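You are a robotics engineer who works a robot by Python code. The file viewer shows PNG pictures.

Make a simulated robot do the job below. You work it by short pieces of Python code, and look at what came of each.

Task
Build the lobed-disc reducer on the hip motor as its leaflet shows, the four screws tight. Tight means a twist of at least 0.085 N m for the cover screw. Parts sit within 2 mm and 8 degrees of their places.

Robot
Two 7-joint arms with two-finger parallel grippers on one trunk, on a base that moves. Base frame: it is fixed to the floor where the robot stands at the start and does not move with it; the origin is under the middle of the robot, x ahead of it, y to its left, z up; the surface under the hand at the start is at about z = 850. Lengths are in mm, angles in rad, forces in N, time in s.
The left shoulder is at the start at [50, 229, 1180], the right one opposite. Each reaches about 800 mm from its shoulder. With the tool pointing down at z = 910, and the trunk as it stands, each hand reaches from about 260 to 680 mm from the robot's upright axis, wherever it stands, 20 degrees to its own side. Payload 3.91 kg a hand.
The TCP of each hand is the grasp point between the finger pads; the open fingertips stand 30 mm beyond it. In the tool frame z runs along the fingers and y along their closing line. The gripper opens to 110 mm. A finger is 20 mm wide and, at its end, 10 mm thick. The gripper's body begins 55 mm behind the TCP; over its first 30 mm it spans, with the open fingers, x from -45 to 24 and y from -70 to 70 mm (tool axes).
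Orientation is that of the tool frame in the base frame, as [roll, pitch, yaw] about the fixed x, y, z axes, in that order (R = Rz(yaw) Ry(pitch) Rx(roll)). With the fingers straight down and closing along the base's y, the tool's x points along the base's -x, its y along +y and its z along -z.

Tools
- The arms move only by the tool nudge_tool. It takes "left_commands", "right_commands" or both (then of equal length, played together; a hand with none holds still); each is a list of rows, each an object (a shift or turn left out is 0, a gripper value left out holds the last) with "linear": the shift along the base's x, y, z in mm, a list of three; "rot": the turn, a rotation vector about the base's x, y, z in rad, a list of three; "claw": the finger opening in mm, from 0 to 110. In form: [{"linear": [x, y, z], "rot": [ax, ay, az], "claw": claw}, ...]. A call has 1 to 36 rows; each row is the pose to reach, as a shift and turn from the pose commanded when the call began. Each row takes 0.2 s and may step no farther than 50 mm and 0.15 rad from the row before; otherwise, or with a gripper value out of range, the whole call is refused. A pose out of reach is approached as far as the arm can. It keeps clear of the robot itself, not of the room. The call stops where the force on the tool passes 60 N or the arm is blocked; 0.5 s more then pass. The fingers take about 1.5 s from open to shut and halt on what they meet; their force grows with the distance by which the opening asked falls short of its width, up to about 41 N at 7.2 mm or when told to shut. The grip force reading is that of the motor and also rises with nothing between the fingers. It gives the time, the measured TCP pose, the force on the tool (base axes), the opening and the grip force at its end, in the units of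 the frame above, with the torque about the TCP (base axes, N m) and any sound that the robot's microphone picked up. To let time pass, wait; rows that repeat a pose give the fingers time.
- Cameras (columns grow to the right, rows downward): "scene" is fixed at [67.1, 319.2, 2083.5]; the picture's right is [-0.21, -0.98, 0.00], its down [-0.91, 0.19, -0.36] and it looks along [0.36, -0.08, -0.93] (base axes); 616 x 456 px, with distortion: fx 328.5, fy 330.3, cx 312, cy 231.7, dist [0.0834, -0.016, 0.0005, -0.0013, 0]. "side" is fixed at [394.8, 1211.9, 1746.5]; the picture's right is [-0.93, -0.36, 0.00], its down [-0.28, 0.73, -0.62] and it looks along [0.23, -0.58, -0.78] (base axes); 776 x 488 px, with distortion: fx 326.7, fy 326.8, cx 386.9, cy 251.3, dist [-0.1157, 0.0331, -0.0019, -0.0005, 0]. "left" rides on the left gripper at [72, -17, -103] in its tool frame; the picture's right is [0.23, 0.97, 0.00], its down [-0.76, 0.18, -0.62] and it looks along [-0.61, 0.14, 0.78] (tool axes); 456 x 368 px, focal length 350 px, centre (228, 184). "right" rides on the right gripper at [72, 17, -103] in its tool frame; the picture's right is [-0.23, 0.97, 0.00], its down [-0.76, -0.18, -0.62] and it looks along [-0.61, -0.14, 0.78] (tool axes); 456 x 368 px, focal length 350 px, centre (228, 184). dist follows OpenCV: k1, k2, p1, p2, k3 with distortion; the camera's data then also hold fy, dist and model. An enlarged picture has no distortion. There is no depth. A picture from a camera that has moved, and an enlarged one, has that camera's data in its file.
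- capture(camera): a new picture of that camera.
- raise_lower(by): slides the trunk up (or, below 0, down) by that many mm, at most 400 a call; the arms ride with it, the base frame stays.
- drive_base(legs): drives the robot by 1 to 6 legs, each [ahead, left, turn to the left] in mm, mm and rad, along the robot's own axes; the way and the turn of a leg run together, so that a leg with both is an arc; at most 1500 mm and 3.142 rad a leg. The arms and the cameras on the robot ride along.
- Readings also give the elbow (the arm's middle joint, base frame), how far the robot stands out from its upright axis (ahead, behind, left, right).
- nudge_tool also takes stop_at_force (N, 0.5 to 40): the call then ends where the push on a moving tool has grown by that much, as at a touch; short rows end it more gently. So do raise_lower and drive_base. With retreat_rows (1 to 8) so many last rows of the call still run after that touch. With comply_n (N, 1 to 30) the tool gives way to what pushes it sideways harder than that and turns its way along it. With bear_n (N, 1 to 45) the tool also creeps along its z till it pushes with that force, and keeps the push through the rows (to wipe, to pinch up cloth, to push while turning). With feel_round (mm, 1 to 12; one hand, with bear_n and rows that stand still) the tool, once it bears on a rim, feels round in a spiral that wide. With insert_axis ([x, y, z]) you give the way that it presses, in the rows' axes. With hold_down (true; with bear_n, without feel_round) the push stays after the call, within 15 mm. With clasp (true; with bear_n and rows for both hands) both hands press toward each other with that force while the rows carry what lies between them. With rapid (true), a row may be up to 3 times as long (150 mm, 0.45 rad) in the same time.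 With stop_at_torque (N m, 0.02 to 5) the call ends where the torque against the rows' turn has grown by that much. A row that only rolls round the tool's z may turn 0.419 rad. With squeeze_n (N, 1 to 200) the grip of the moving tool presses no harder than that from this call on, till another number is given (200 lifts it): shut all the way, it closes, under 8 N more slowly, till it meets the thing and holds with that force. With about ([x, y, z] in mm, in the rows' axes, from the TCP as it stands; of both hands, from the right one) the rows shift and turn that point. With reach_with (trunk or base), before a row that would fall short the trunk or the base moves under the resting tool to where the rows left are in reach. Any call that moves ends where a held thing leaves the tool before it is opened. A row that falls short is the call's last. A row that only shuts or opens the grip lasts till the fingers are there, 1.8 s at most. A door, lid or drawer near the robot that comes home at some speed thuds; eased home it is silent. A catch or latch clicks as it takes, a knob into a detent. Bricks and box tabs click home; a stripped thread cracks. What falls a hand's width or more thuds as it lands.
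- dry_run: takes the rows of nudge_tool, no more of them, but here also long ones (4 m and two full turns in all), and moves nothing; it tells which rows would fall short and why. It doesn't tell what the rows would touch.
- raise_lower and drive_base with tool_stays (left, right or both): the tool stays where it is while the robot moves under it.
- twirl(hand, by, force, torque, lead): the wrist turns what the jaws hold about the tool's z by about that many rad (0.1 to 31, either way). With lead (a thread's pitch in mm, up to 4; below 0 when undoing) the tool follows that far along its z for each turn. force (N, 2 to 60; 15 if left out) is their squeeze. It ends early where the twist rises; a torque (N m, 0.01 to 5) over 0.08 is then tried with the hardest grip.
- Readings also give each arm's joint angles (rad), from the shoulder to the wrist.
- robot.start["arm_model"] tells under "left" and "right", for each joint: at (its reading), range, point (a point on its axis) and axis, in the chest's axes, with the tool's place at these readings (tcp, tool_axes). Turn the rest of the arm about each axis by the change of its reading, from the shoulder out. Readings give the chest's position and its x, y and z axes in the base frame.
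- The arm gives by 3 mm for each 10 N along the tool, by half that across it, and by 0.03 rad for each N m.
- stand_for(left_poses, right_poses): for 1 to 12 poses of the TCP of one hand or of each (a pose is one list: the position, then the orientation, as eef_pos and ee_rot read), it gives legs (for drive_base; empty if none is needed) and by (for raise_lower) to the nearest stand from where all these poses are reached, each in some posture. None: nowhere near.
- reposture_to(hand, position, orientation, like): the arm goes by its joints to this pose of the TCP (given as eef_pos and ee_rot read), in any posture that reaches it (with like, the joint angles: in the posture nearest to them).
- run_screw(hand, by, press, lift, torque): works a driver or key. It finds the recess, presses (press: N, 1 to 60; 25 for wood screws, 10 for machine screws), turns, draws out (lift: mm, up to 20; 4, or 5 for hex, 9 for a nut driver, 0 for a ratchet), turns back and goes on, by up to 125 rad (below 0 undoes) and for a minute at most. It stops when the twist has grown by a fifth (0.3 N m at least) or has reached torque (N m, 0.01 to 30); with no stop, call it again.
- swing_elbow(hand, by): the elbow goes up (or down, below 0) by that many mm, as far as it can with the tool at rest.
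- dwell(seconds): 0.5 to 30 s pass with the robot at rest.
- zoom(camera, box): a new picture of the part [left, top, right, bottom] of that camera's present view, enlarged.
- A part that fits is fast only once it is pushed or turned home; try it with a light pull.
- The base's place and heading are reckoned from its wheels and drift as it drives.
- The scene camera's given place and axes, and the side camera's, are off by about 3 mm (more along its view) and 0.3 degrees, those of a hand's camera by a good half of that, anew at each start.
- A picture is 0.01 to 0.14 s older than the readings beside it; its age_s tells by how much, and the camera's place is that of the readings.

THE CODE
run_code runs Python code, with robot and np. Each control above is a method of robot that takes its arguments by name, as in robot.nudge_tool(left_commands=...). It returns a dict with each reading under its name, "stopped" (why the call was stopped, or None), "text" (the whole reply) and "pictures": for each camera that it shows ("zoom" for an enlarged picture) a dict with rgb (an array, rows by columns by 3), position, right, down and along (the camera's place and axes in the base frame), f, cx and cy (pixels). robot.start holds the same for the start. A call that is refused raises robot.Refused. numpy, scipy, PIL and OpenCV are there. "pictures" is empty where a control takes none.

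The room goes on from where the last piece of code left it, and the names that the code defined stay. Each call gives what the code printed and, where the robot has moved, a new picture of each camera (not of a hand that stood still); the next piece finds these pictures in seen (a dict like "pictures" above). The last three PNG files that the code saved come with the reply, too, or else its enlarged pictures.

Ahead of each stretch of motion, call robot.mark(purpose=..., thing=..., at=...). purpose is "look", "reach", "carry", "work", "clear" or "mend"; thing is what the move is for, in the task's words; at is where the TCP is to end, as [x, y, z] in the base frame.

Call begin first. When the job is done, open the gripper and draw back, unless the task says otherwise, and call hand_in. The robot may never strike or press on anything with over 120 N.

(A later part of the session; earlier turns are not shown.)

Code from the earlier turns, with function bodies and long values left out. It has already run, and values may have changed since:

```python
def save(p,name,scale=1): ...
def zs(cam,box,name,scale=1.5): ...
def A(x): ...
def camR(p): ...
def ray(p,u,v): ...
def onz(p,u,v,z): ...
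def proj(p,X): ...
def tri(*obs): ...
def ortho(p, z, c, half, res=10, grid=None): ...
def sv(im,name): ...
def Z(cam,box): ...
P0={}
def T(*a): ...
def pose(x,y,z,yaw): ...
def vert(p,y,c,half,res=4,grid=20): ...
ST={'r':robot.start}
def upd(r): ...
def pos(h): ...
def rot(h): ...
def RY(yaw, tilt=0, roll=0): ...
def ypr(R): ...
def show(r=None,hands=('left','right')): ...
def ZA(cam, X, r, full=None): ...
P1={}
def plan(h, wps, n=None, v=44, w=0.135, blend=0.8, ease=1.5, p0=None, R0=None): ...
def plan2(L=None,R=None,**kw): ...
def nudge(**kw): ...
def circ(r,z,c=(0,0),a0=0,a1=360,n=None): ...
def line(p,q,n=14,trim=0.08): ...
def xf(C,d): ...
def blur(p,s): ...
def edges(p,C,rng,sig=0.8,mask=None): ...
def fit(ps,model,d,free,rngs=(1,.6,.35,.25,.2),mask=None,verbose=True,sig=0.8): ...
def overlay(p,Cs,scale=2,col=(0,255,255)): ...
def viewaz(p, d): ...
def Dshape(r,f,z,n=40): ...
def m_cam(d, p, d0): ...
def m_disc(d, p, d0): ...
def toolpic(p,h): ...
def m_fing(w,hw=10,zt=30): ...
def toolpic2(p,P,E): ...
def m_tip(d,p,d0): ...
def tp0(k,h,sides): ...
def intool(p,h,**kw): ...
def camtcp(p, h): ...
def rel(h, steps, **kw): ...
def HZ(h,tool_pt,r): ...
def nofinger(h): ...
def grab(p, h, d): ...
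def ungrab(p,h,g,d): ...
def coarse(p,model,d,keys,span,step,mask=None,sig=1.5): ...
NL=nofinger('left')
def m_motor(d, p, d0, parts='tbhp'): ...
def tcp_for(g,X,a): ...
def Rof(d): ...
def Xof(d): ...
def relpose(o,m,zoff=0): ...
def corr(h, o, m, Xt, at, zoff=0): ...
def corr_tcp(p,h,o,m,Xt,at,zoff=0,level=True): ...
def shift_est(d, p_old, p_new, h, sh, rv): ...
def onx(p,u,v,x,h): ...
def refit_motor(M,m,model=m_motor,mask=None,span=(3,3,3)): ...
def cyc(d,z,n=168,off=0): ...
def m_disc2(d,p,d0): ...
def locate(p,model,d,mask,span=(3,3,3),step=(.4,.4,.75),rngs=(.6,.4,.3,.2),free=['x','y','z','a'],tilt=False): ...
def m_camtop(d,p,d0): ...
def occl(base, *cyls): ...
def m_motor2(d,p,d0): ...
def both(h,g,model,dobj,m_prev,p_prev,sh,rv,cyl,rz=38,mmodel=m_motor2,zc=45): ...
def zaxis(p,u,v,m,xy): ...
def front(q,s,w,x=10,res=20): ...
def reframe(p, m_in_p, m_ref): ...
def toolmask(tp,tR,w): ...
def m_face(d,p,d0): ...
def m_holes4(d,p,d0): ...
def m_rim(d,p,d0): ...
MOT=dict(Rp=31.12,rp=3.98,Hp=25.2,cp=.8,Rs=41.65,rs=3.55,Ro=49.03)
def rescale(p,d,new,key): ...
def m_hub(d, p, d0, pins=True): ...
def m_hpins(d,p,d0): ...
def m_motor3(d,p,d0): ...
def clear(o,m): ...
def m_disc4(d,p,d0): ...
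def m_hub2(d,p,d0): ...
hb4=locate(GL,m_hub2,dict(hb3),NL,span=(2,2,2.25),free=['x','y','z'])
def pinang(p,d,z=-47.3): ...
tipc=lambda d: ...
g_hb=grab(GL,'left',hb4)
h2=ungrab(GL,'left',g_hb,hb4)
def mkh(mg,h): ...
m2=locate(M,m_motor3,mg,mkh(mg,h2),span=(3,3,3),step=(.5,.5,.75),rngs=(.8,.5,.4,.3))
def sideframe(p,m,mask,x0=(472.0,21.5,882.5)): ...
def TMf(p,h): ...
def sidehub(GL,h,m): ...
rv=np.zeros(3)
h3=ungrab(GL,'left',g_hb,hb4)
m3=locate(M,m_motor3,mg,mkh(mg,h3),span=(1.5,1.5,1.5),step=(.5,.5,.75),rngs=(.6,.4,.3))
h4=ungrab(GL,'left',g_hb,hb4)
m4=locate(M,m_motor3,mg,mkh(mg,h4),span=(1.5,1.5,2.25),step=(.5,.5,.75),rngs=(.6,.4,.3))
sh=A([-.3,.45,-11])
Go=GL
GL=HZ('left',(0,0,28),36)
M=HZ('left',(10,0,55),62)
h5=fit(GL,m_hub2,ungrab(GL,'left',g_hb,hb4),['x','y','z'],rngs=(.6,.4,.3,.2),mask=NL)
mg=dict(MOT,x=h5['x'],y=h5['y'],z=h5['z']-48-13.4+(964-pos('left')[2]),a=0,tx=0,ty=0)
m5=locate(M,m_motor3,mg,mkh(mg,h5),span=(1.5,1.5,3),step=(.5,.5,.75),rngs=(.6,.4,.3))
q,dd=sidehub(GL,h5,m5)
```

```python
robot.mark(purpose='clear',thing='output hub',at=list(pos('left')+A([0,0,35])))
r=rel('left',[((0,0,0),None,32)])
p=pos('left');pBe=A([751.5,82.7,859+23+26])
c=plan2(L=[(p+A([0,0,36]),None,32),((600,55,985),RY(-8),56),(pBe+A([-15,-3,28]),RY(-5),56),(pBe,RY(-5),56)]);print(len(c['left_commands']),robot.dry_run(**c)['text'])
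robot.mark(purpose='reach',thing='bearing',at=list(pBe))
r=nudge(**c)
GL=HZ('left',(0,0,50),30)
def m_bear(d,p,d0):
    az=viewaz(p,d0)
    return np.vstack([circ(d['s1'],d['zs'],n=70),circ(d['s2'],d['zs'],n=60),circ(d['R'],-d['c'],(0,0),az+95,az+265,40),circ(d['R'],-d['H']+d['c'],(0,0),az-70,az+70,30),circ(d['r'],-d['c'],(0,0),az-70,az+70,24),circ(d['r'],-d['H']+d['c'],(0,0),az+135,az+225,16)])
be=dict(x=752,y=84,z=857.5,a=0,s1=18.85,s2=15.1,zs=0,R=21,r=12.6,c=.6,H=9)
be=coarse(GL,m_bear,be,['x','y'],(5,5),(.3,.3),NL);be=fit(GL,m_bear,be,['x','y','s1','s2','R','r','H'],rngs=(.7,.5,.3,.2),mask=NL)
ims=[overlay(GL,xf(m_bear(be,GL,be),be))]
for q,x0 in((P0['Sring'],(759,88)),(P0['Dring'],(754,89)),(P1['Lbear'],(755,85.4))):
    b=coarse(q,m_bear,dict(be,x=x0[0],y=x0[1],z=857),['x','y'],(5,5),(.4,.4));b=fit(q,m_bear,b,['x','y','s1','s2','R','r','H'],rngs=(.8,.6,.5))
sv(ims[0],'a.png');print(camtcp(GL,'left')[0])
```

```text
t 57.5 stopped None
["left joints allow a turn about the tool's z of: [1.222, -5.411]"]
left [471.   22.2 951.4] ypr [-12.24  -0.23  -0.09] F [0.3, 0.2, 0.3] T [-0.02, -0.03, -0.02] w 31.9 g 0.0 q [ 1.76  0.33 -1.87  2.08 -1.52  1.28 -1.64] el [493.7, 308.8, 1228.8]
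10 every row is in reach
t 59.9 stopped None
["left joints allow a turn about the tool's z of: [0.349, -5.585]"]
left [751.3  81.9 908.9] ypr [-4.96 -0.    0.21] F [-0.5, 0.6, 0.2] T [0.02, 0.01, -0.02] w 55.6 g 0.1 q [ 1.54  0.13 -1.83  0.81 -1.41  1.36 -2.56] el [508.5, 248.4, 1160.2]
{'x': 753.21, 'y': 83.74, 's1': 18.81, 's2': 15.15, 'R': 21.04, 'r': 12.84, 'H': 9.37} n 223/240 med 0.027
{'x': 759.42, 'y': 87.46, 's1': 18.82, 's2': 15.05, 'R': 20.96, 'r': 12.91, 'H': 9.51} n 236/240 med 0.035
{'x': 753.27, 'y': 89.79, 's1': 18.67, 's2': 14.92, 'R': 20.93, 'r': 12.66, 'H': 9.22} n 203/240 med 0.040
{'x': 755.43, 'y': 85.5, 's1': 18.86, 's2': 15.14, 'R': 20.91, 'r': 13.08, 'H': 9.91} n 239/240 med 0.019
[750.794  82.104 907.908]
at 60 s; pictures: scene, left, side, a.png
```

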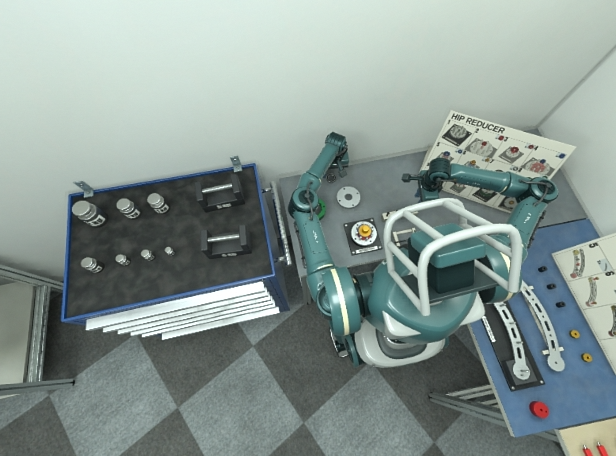

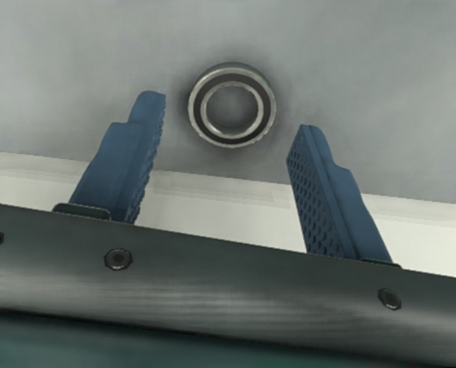

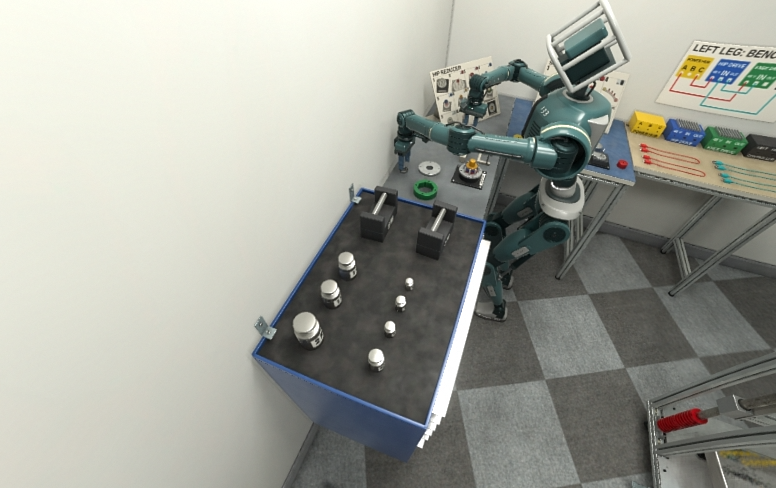

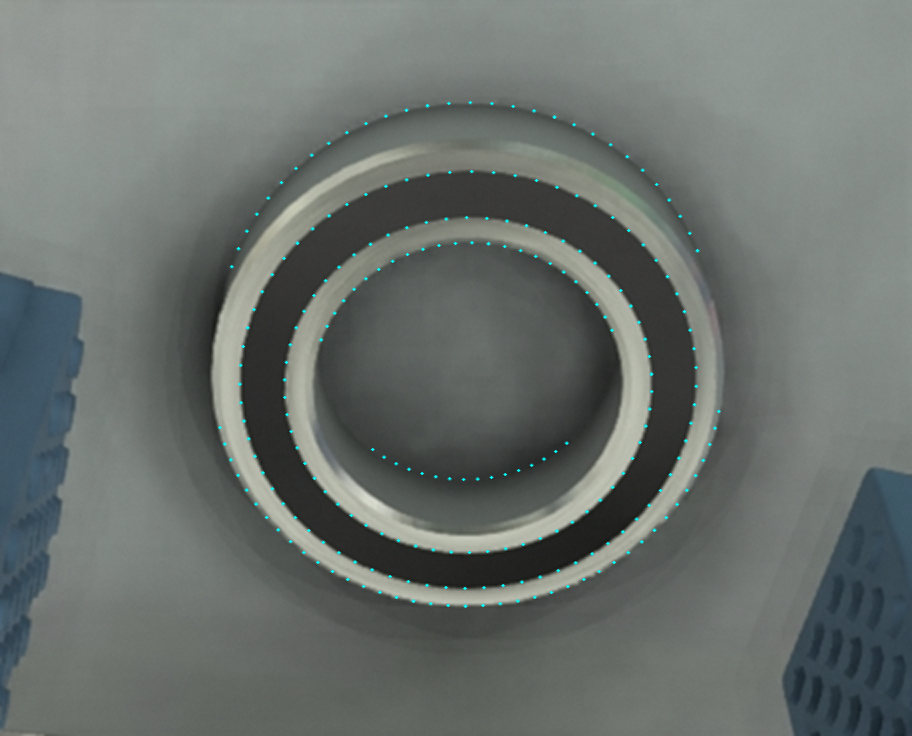

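```python
k=.997
BEAR=dict(s1=be['s1']*k,s2=be['s2']*k,R=be['R']*k,r=be['r']*k,H=9.3)
be=fit(GL,m_bear,rescale(GL,be,BEAR,'s1'),['x','y','z'],rngs=(.3,.2),mask=NL)
tp,tR=camtcp(GL,'left');sh=Xof(be)-tR.apply([0,0,23.4])-tp;print(sh)
robot.mark(purpose='reach',thing='bearing',at=list(pos('left')+sh))
r=rel('left',[(sh*A([f,f,g]),None,52) for f,g in((.6,.3),(1,.7),(1,.93),(1,1))]+[(sh,None,0)],squeeze_n=18)
GL=HZ('left',(0,0,25),30)
be2=locate(GL,m_bear,be,NL,span=(2.4,2.4,2.25),free=['x','y','z']);g_be=grab(GL,'left',be2);print(g_be[0])
sv(overlay(GL,xf(m_bear(be2,GL,be2),be2),1.5),'a.png')
```

```text
{'x': 752.97, 'y': 83.7, 'z': 857.98} n 223/240 med 0.028
[  2.126   1.486 -26.531]
t 62.1 stopped None
["left joints allow a turn about the tool's z of: [0.349, -5.585]"]
left [752.7  83.3 881.8] ypr [-5.08 -0.    0.21] F [0.8, 0.0, -0.4] T [0.01, -0.02, 0.01] w 41.3 g 15.5 q [ 1.48  0.1  -1.84  0.75 -1.43  1.32 -2.59] el [508.8, 241.5, 1141.1]
{'x': 753.01, 'y': 84.65, 'z': 859.62} n 223/240 med 0.032
[ 0.129 -0.009 22.66 ]
at 62 s; pictures: scene, left, side, a.png
```

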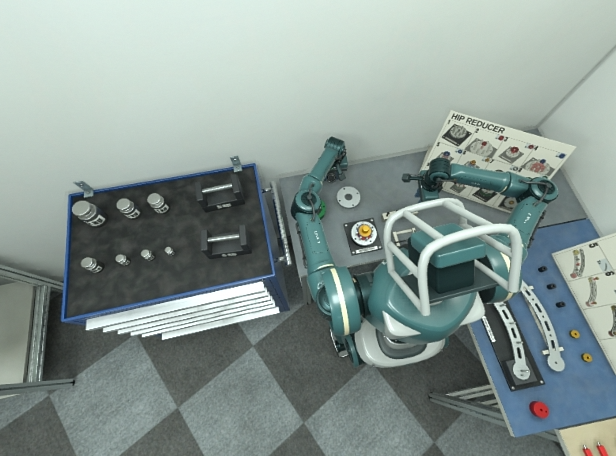

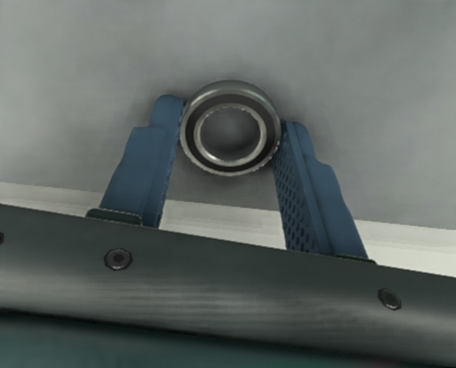

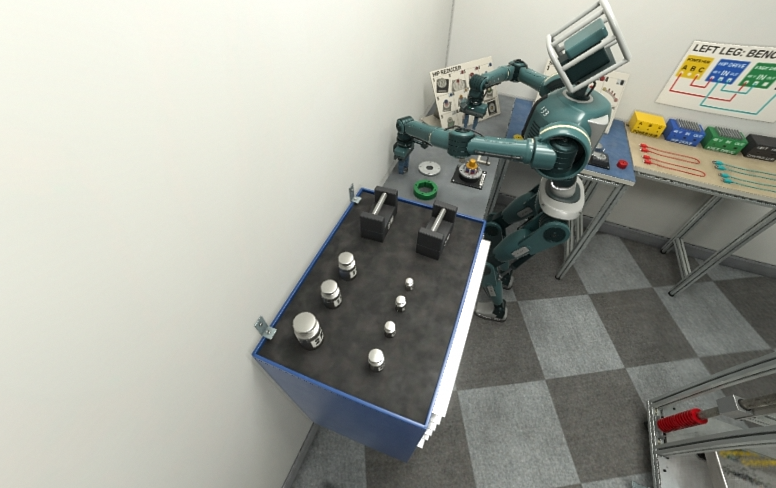

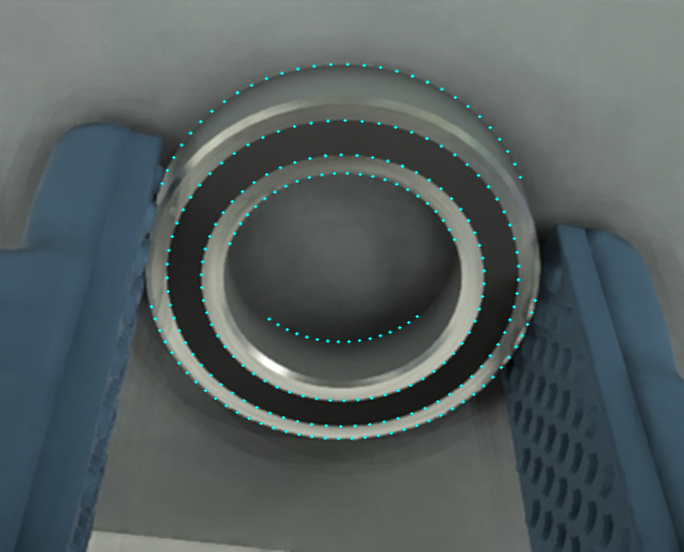

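```python
ML=A([469.8,21.6,889.5])
pT,RT=tcp_for(g_be,ML+A([0,0,56+9]),-3);print(pT,ypr(RT))
p=pos('left')
c=plan2(L=[(p+A([-14,-2,45]),None),((600,50,990),None),(pT+A([22,5,17]),RT),(pT,RT)],ease=2);print(len(c['left_commands']),robot.dry_run(**c)['text'])
robot.mark(purpose='carry',thing='bearing',at=list(pT))
r=nudge(**c)
def bearview(mg=None):
    GL=HZ('left',(0,0,28),34);M=HZ('left',(12,0,66),62)
    h=fit(GL,m_bear,ungrab(GL,'left',g_be,be2),['x','y','z'],rngs=(.4,.3,.2),mask=NL);print(grab(GL,'left',h)[0])
    mg=dict(MOT,x=h['x'],y=h['y'],z=h['z']-(pos('left')[2]-22.7-889.5),a=0,tx=0,ty=0)
    m=locate(M,m_motor3,mg,occl(NL,(mg,29,0,19.5),(mg,24.6,20,26),(mg,13,26,50),(h,21.5,-9,0)),span=(3,3,3),step=(.5,.5,.75),rngs=(.8,.5,.4,.3))
    print(relpose(h,m,-9));return GL,M,h,m
GL,M,h2,m2=bearview()
hh=dict(hb4,x=m2['x'],y=m2['y'],z=m2['z']+49.9)
sv(np.hstack([overlay(GL,[xf(m_bear(h2,GL,h2),h2),xf(m_hub2(hh,GL,hh),hh)]),overlay(M,xf(m_motor3(m2,M,m2),m2))]),'a.png')
```

```text
[469.912  21.513 977.16 ] [-7.854  0.015  0.203]
10 every row is in reach
t 64.6 stopped None
["left joints allow a turn about the tool's z of: [1.396, -5.411]"]
left [469.8  21.7 979.4] ypr [-7.37 -0.17  0.15] F [-0.3, 0.7, -0.6] T [-0.03, 0.0, 0.0] w 41.3 g 15.5 q [ 1.81  0.34 -1.83  2.09 -1.45  1.31 -1.56] el [488.8, 309.6, 1243.0]
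{'x': 468.91, 'y': 23.52, 'z': 954.89} n 212/240 med 0.051
[ 0.093  0.004 22.684]
{'x': 469.76, 'y': 24.13, 'z': 889.31, 'a': -0.14} n 187/430 med 0.044
(array([-0.848, -0.625, 56.582]), array([-2.422, -0.097, -0.002]))
at 65 s; pictures: scene, left, side, a.png
```

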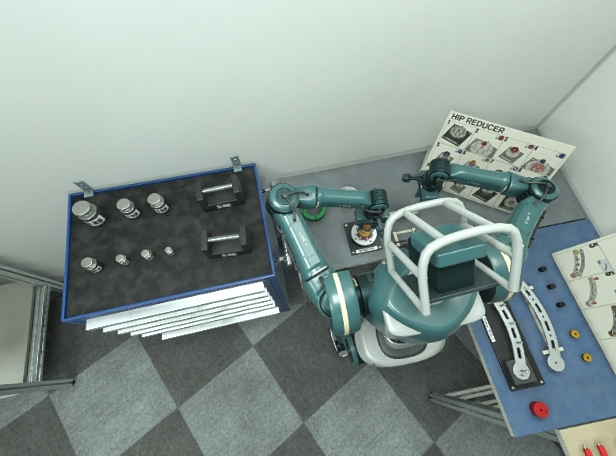

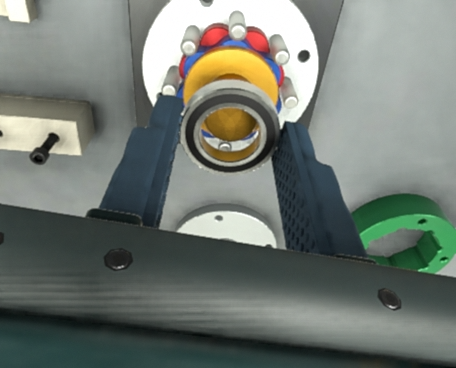

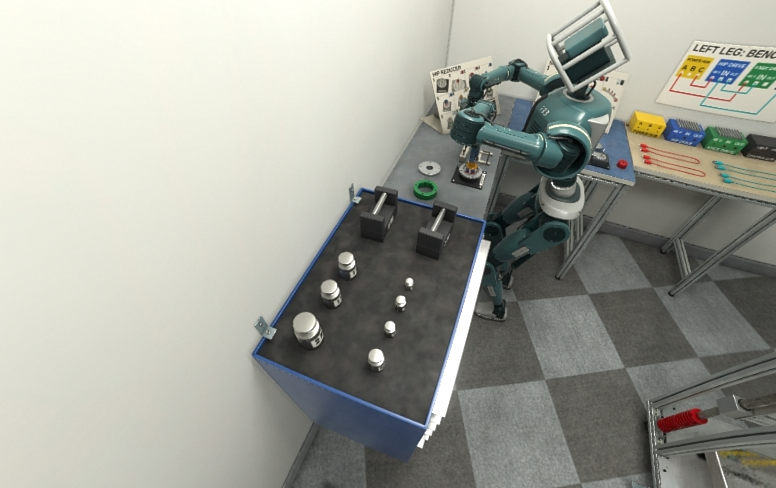

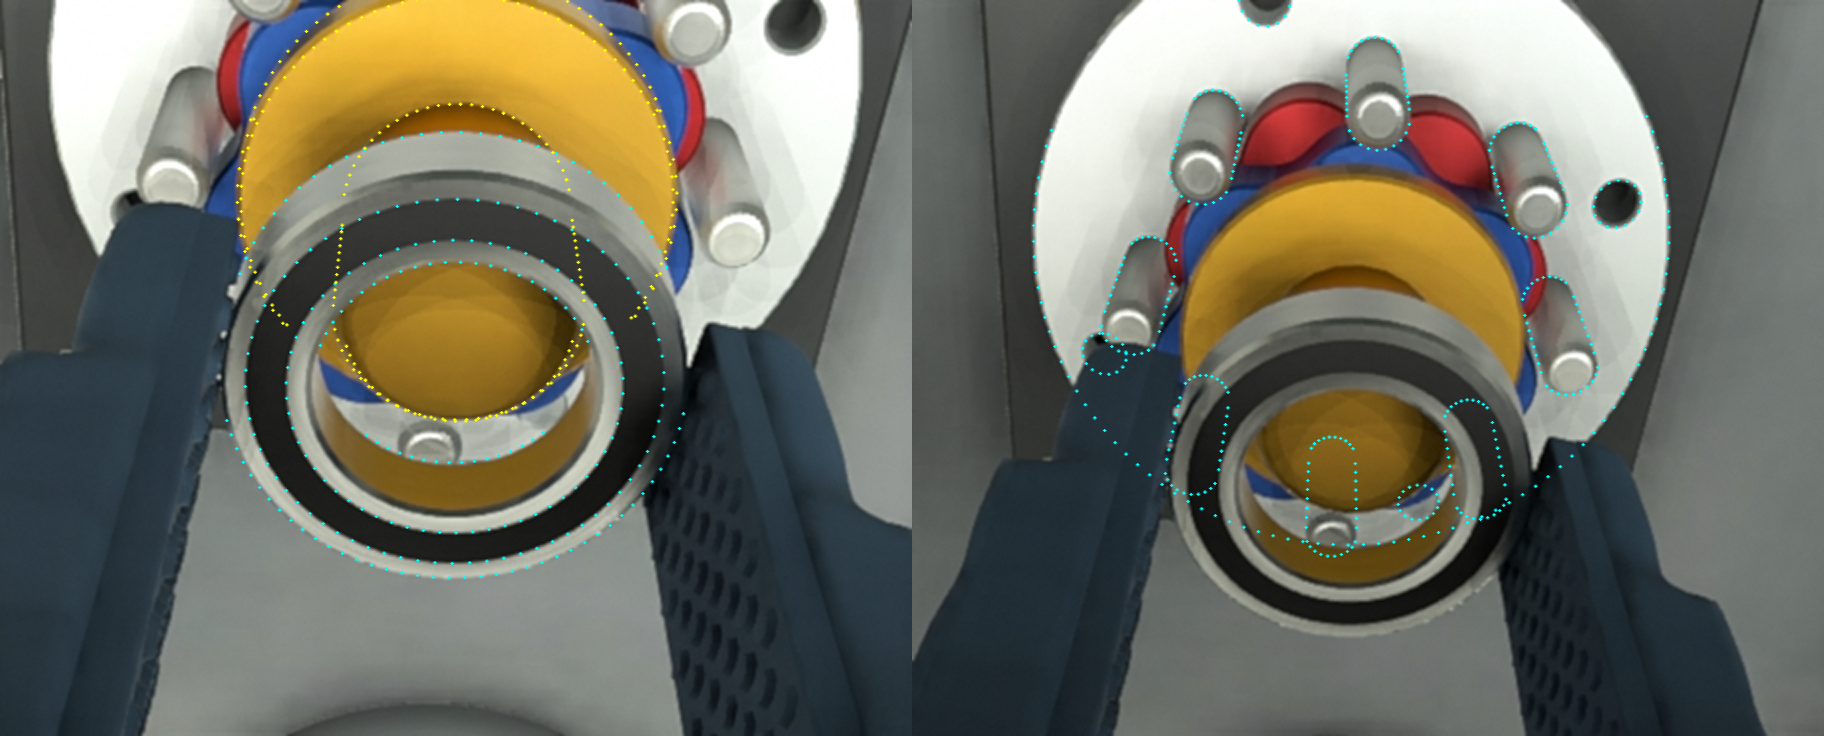

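```python
sh=A([.85,.62,-30.7])
robot.mark(purpose='carry',thing='bearing',at=list(pos('left')+sh))
r=rel('left',[((.85,.62,z),None) for z in(-2.5,-5.5,-8,-11,-15.5,-20,-24.5,-28,-30.5,-32.5,-34)],stop_at_force=7)
GL,M,h3,m3=bearview()
Dm=ZA('side',(473,24,915),55);save(Dm,'b.png',1.5)
```

```text
t 67.5 stopped stopped in row 11 (left hand): the force on the tool changed by as much as was asked; the commanded pose now lies on the row's line, as far along as the tool got
["left joints allow a turn about the tool's z of: [1.396, -4.538]", "stopped in row 11 (left hand): the force on the tool changed by as much as was asked; the commanded pose now lies on the row's line, as far along as the tool got"]
left [470.2  22.8 947.6] ypr [-7.54 -0.23 -0.03] F [-2.3, -2.0, 0.5] T [-0.03, 0.02, 0.01] w 41.3 g 15.5 q [ 1.75  0.33 -1.88  2.08 -1.53  1.27 -1.55] el [493.5, 308.2, 1227.8]
{'x': 471.74, 'y': 22.49, 'z': 925.11} n 158/240 med 0.026
[ 0.205 -0.051 22.511]
{'x': 471.44, 'y': 22.13, 'z': 889.87, 'a': -0.25} n 192/430 med 0.039
(array([ 0.266,  0.327, 26.244]), array([-2.528, -0.191,  0.176]))
at 67 s; pictures: scene, left, side, b.png
```

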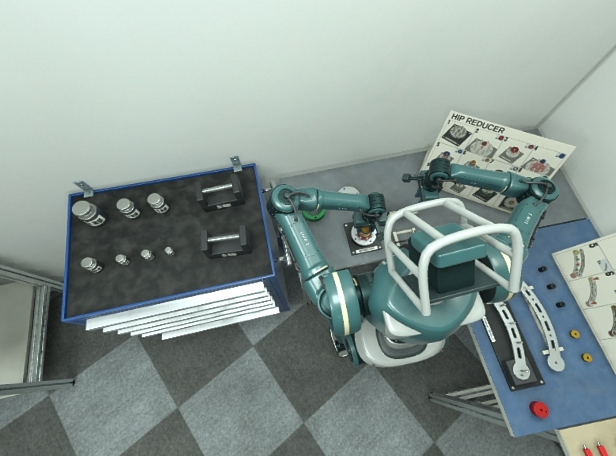

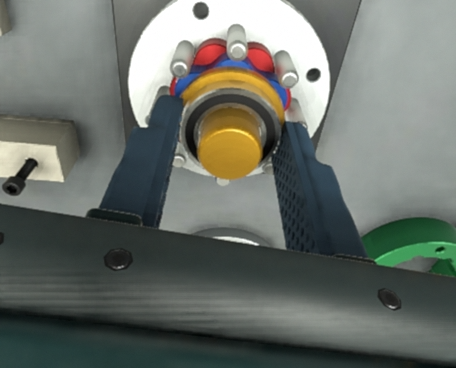

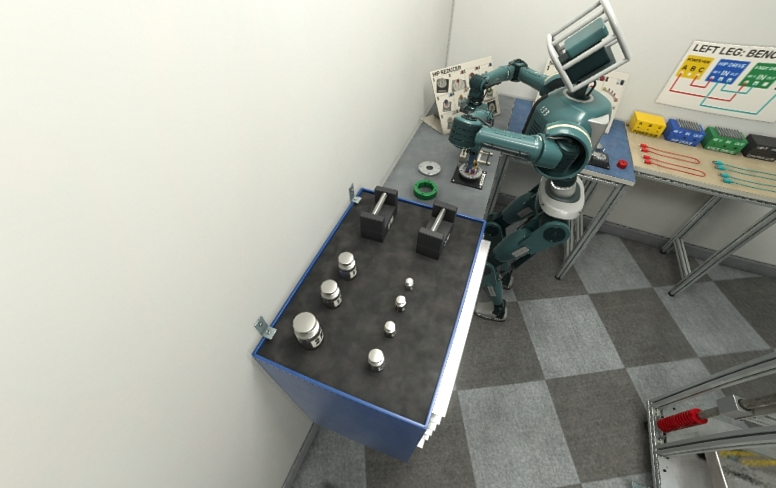

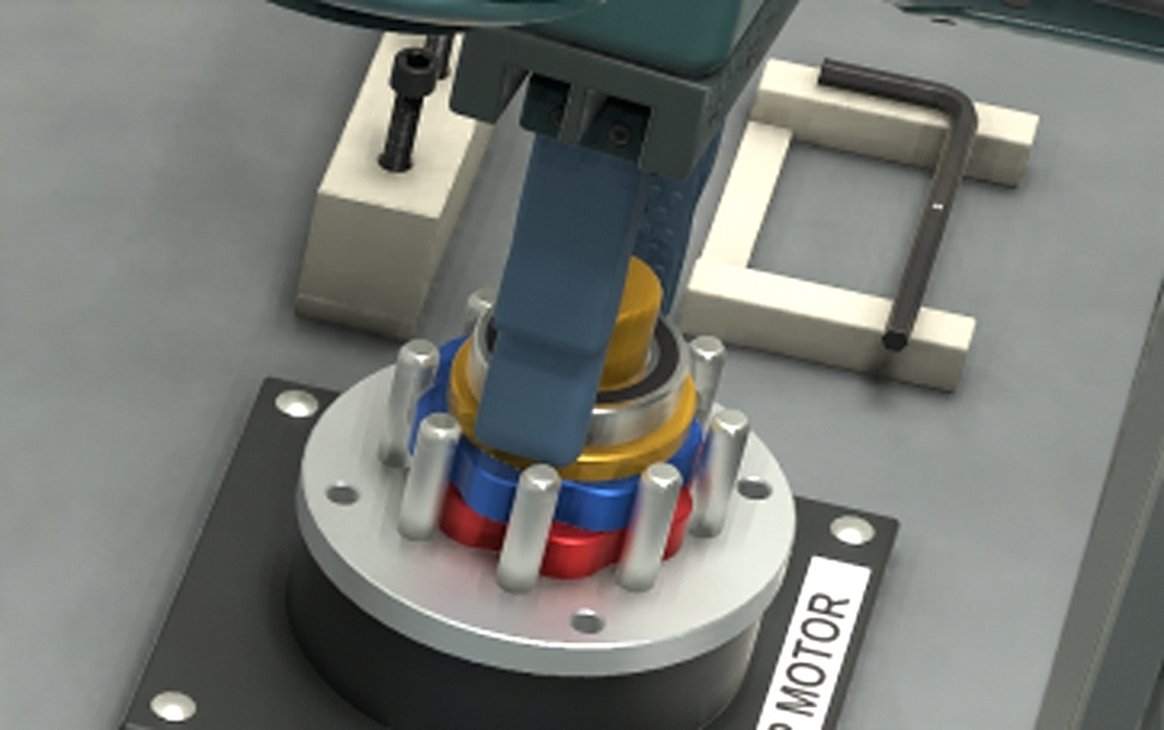

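```python
robot.mark(purpose='clear',thing='bearing',at=list(pos('left')+A([0,0,35])))
r=rel('left',[((-.5,-.5,0),None,None),((-.5,-.5,0),None,50)])
p=pos('left');pRi=A([618.7,189.2,877.5+30+14])
c=plan2(L=[(p+A([0,0,38]),None,60),((560,125,978),RY(-8),110),(pRi+A([-8,-8,28]),RY(-8),110),(pRi,RY(-8),110)],ease=2);print(len(c['left_commands']),robot.dry_run(**c)['text'])
robot.mark(purpose='reach',thing='green ring',at=list(pRi))
r=nudge(**c)
GL=HZ('left',(0,0,46),64)
def m_ring(d,p,d0):  # origin: centre of the top face, +x toward a screw hole
    az=viewaz(p,d0);c=d['c'];o=[circ(d['Ro'],-c,(0,0),n=140),circ(d['Ro'],-d['H']+c,(0,0),az-50,az+50,40)]
    for k in range(4):
        a=np.radians(90*k);o.append(circ(d['rs'],-c,(d['Rs']*np.cos(a),d['Rs']*np.sin(a)),n=20))
    for k in range(8):
        a=22.5+45*k;o.append(circ(d['rg'],-c,(d['Rp']*np.cos(np.radians(a)),d['Rp']*np.sin(np.radians(a))),a-55,a+55,10))
        o.append(circ(d['Ri'],-c,(0,0),a+11,a+34,10))
    return np.vstack(o)
ri=dict(x=619.5,y=190.5,z=877,a=-2,Ro=49.3,Rs=41.65,rs=3.35,rg=4.3,Rp=31.12,Ri=32.3,c=.6,H=27.5)
ri=locate(GL,m_ring,ri,NL,span=(4,4,3),step=(.5,.5,1),rngs=(1,.7,.5))
ri=fit(GL,m_ring,ri,['x','y','z','a','Ro','rs','rg','Ri','H'],rngs=(.6,.4,.3,.25),mask=NL)
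print(grab(GL,'left',ri)[0]);sv(overlay(GL,xf(m_ring(ri,GL,ri),ri),2.6),'a.png')
```

```text
t 68.2 stopped None
["left joints allow a turn about the tool's z of: [1.396, -4.538]"]
left [470.4  23.  947.5] ypr [-7.6   0.23 -0.02] F [-0.1, 0.5, 1.3] T [0.02, -0.02, -0.02] w 50.2 g 0.1 q [ 1.76  0.33 -1.88  2.08 -1.54  1.27 -1.55] el [495.6, 309.7, 1227.1]
9 every row is in reach
t 70.5 stopped None
["left joints allow a turn about the tool's z of: [0.698, -5.236]"]
left [617.9 186.8 920.2] ypr [-8.28 -0.23  0.21] F [0.3, -0.3, -1.4] T [0.0, -0.01, 0.0] w 110.0 g 0.1 q [ 1.69  0.71 -1.94  1.73 -1.52  1.28 -2.29] el [444.3, 417.3, 1197.1]
{'x': 621.42, 'y': 189.04, 'z': 876.76, 'a': -2.25} n 297/420 med 0.094
{'x': 621.1, 'y': 188.99, 'z': 877.26, 'a': -2.17, 'Ro': 49.07, 'rs': 3.3, 'rg': 4.35, 'Ri': 32.7, 'H': 28.08} n 335/420 med 0.051
[-2.533  1.643 42.346]
at 70 s; pictures: scene, left, side, a.png
```

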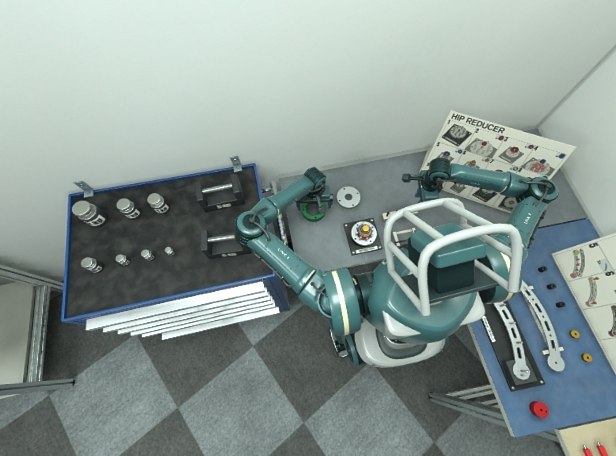

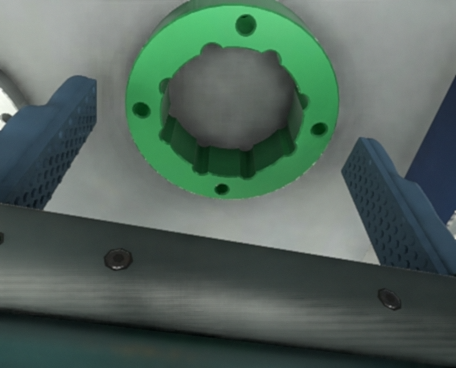

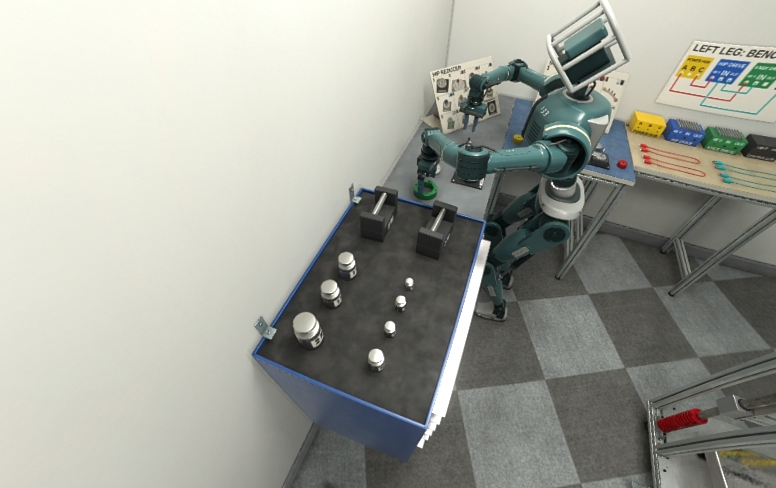

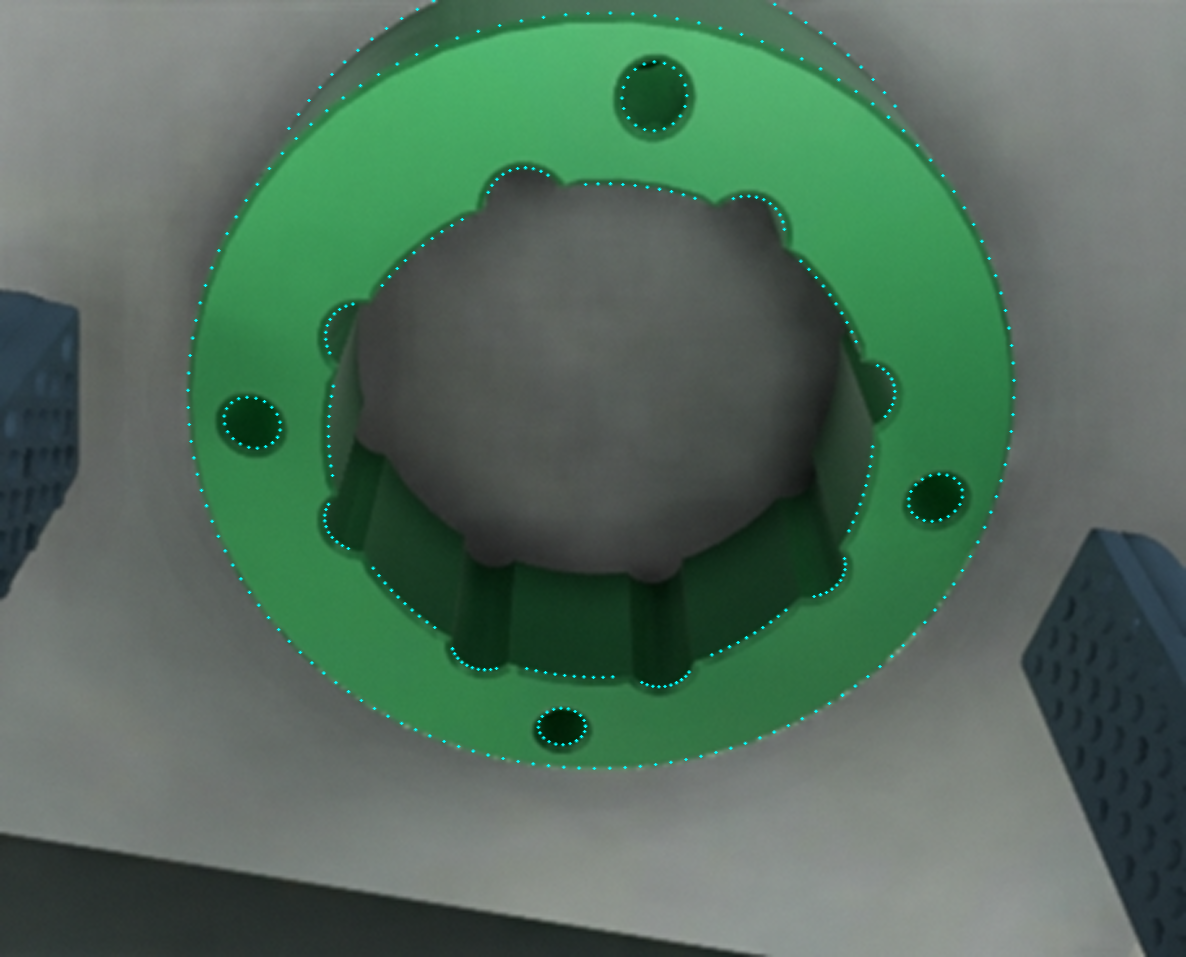

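```python
tp,tR=camtcp(GL,'left');sh=Xof(ri)-tR.apply([0,0,19])-tp;print(sh)
robot.mark(purpose='reach',thing='green ring',at=list(pos('left')+sh))
r=rel('left',[(sh*A([f,f,g]),None,110) for f,g in((.8,.25),(1,.65),(1,.92),(1,1))]+[(sh,None,0)],squeeze_n=25)
GL=HZ('left',(0,0,22),64)
ri2=locate(GL,m_ring,ri,NL,span=(2.5,2.5,3),step=(.5,.5,.75),rngs=(.6,.4,.3,.25),tilt=True);g_ri=grab(GL,'left',dict(ri2,tx=0,ty=0));print(g_ri[0])
# base plate model from stored pictures
mS=fit(P1['Smot'],m_face,dict(MOT,x=475.54,y=25.33,z=888,a=0.05),['x','y','a'],rngs=(.8,.6))
mL=locate(P0['Lmot'],m_motor,dict(MOT,x=472.2,y=24.5,z=888.3,a=-.24),None,span=(1,1,1.5),rngs=(.6,.4,.3))
mD=locate(P0['Dmot'],m_face,dict(MOT,x=472.0,y=21.3,z=882.5,a=0),None,span=(2,2,0),free=['x','y','a'],rngs=(.8,.6))
m0=dict(MOT,x=0,y=0,z=0,a=0)
qs=[reframe(P1['Smot'],mS,m0),reframe(P0['Lmot'],mL,m0),reframe(P0['Dmot'],mD,m0),reframe(M,m3,m0)]
sv(np.hstack([ortho(q,-35,(0,0),80,4,10) for q in qs[:3]]),'a.png');sv(overlay(GL,xf(m_ring(ri2,GL,ri2),ri2),2),'b.png')
```

```text
[  2.7     1.375 -23.345]
t 72.7 stopped None
["left joints allow a turn about the tool's z of: [0.698, -5.236]"]
left [620.8 189.2 899.6] ypr [-8.28 -0.17  0.21] F [-1.1, -0.1, -0.4] T [-0.14, 0.0, -0.03] w 97.7 g 22.4 q [ 1.64  0.7  -1.95  1.7  -1.56  1.24 -2.3 ] el [445.5, 410.3, 1184.5]
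{'x': 620.2, 'y': 189.62, 'z': 877.91, 'a': -1.99, 'tx': 0.01, 'ty': 0.05} n 295/420 med 0.044
[ 0.563 -0.013 20.024]
{'x': 475.57, 'y': 25.31, 'a': 0.04} n 365/368 med 0.041
{'x': 472.2, 'y': 24.5, 'z': 888.43, 'a': -0.26} n 392/402 med 0.049
{'x': 471.92, 'y': 21.09, 'a': -0.08} n 312/368 med 0.072
at 73 s; pictures: scene, left, side, a.png, b.png
```

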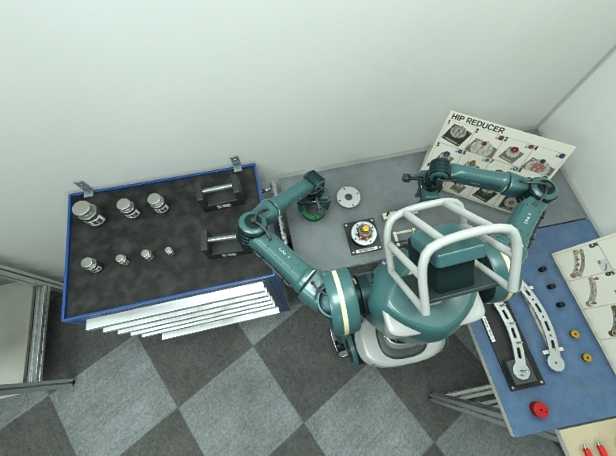

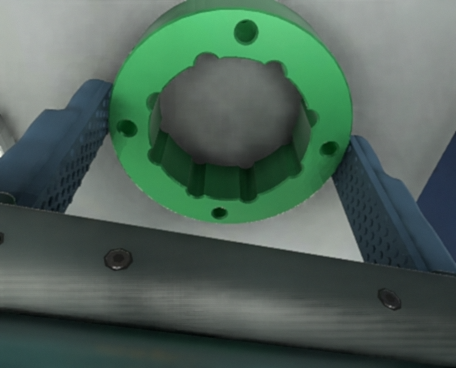

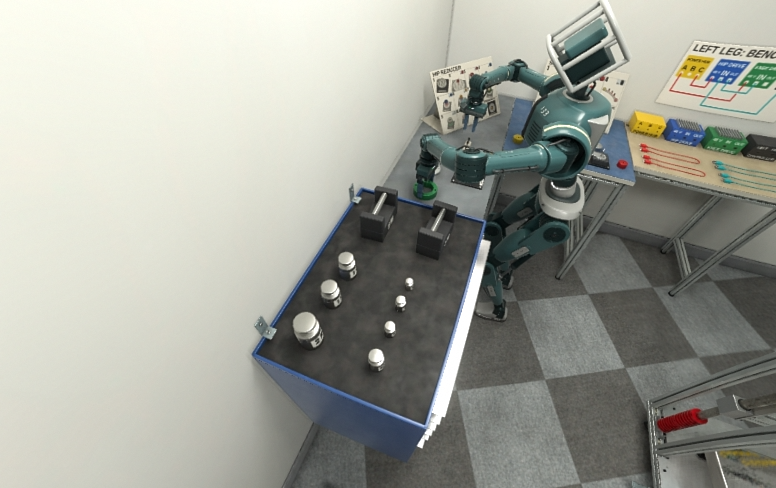

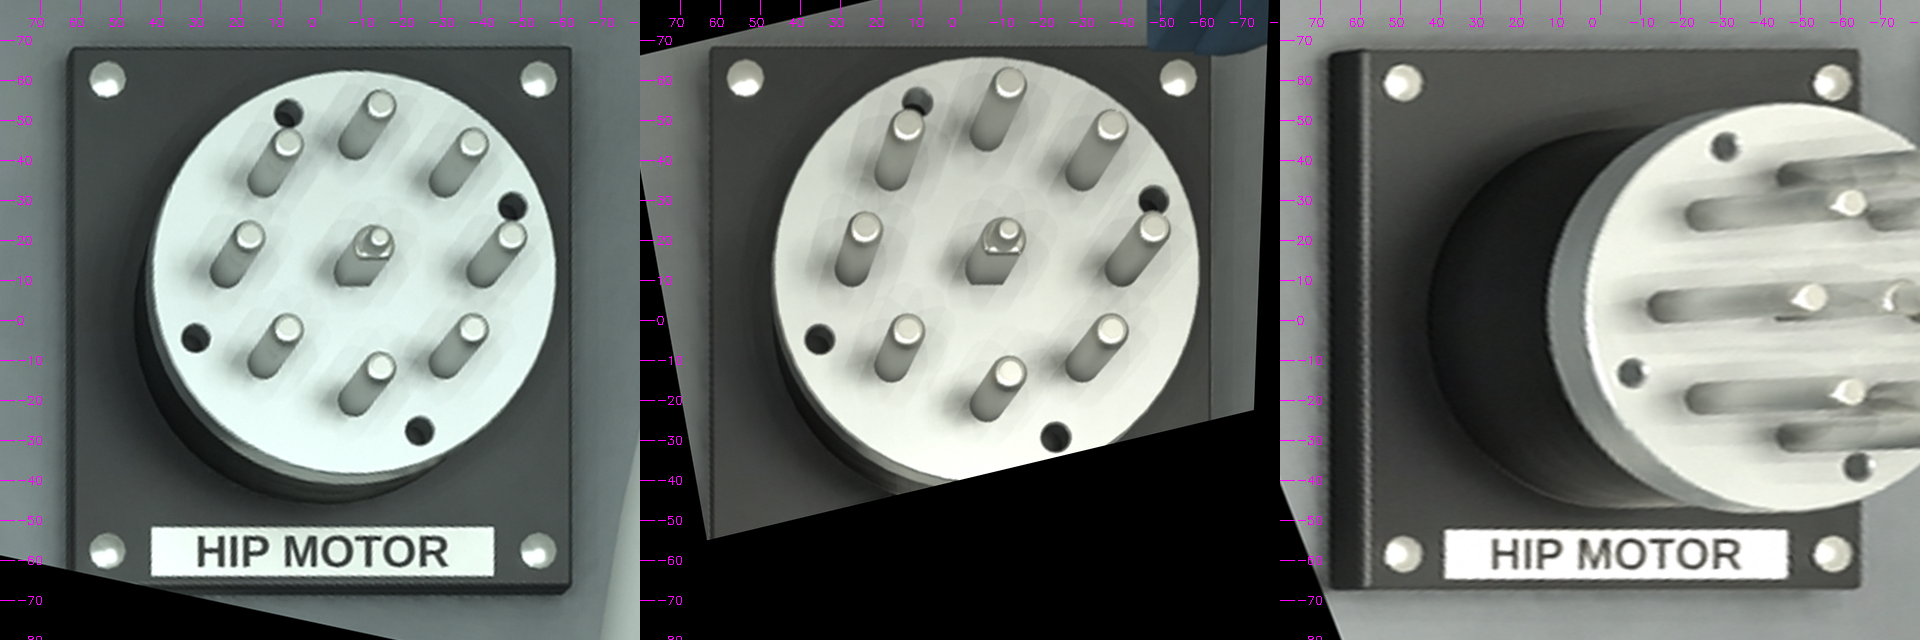

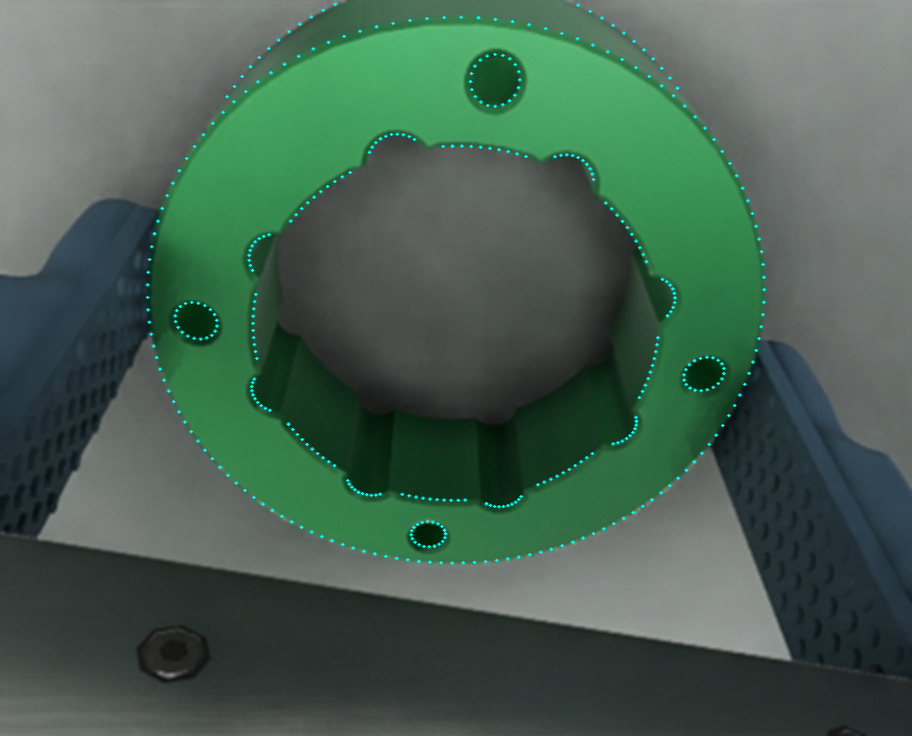

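```python
def m_plate(d,p,d0):
    X,Y,z=d['px'],d['py'],d['pz'];o=[]
    for sx in(-1,1):
        for sy in(-1,1): o.append(circ(d['sr'],d['sz'],(sx*d['sx'],sy*d['sy']),n=20))
    cam=Rof(d0).inv().apply(A(p['position'])-Xof(d0))
    for s in(-1,1):
        o.append(line((s*X,-Y,z if s*cam[0]<X else z-d['pt']),(s*X,Y,z if s*cam[0]<X else z-d['pt']),40,.04))
        o.append(line((-X,s*Y,z if s*cam[1]<Y else z-d['pt']),(X,s*Y,z if s*cam[1]<Y else z-d['pt']),40,.04))
    return np.vstack(o)
pl=dict(m0,px=67,py=61.7,pz=-32.4,pt=6,sx=59,sy=53.7,sz=-31.8,sr=4.5)
mk0=occl(None,(m0,50,-32,0))
pl=fit(qs[:3],m_plate,pl,['px','py','pz','pt','sx','sy','sz','sr'],rngs=(1.2,.8,.6,.5),mask=mk0)
PLATE={k:pl[k] for k in('px','py','pz','pt','sx','sy','sz','sr')}
pT,RT=tcp_for(g_ri,ML+A([0,0,31+28]),22.5);print(pT,ypr(RT))
p=pos('left')
c=plan2(L=[(p+A([-5,-6,55]),None),((575,140,1003),RY(2)),(pT+A([3,3,36]),RT),(pT,RT)],ease=2,blend=.6);print(len(c['left_commands']),robot.dry_run(**c)['text'])
print([np.round(p+A(x['linear'])).tolist() for x in c['left_commands']])
```

```text
{'px': 67.45, 'py': 62.46, 'pz': -32.97, 'pt': 4.55, 'sx': 58.77, 'sy': 53.66, 'sz': -31.52, 'sr': 4.44} n 505/720 med 0.078
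[470.377  21.735 968.523] [16.436 -0.083  0.133]
10 every row is in reach
[[620.0, 188.0, 910.0], [617.0, 184.0, 939.0], [602.0, 169.0, 970.0], [581.0, 146.0, 995.0], [556.0, 118.0, 1003.0], [529.0, 88.0, 1004.0], [503.0, 58.0, 1004.0], [478.0, 30.0, 1001.0], [471.0, 23.0, 978.0], [470.0, 22.0, 969.0]]
at 73 s; pictures: scene, side
```

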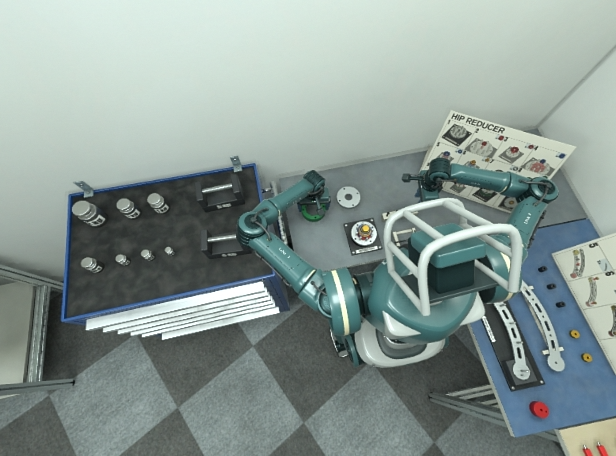

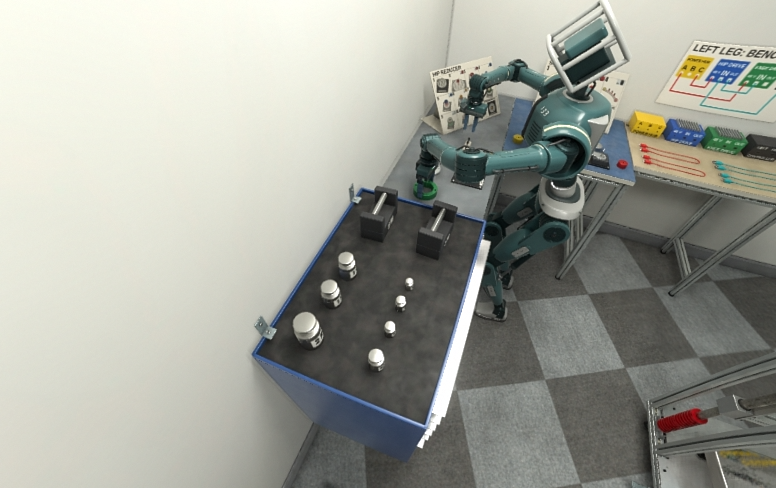

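```python
robot.mark(purpose='carry',thing='green ring',at=list(pT))
r=nudge(**c)
GL=HZ('left',(0,0,22),64);F=robot.capture(camera='left')['pictures']['left']
h2=fit(GL,m_ring,ungrab(GL,'left',g_ri,ri2),['x','y','z','a'],rngs=(.5,.3,.25),mask=NL);print(grab(GL,'left',h2)[0])
Dm=ZA('side',(473,24,905),80);Sm=ZA('scene',(473,24,905),80)
mg=dict(MOT,**PLATE,x=h2['x'],y=h2['y'],z=h2['z']-59,a=0,tx=0,ty=0)
sv(overlay(F,[xf(m_plate(mg,F,mg),mg),xf(m_motor(mg,F,mg),mg)],3),'a.png');save(Dm,'b.png',1.6);save(Sm,'c.png',1.6)
```

```text
t 75.2 stopped None
["left joints allow a turn about the tool's z of: [1.745, -4.189]"]
left [471.7  21.4 965.2] ypr [16.48 -0.23  0.15] F [1.2, -0.4, -2.6] T [-0.01, -0.01, 0.0] w 97.6 g 21.9 q [ 1.8   0.33 -1.87  2.08 -1.48  1.27 -1.15] el [493.5, 306.6, 1242.2]
{'x': 470.47, 'y': 23.68, 'z': 945.87, 'a': 22.66} n 290/420 med 0.058
[ 0.584  0.011 19.881]
at 75 s; pictures: scene, left, side, a.png, b.png, c.png
```

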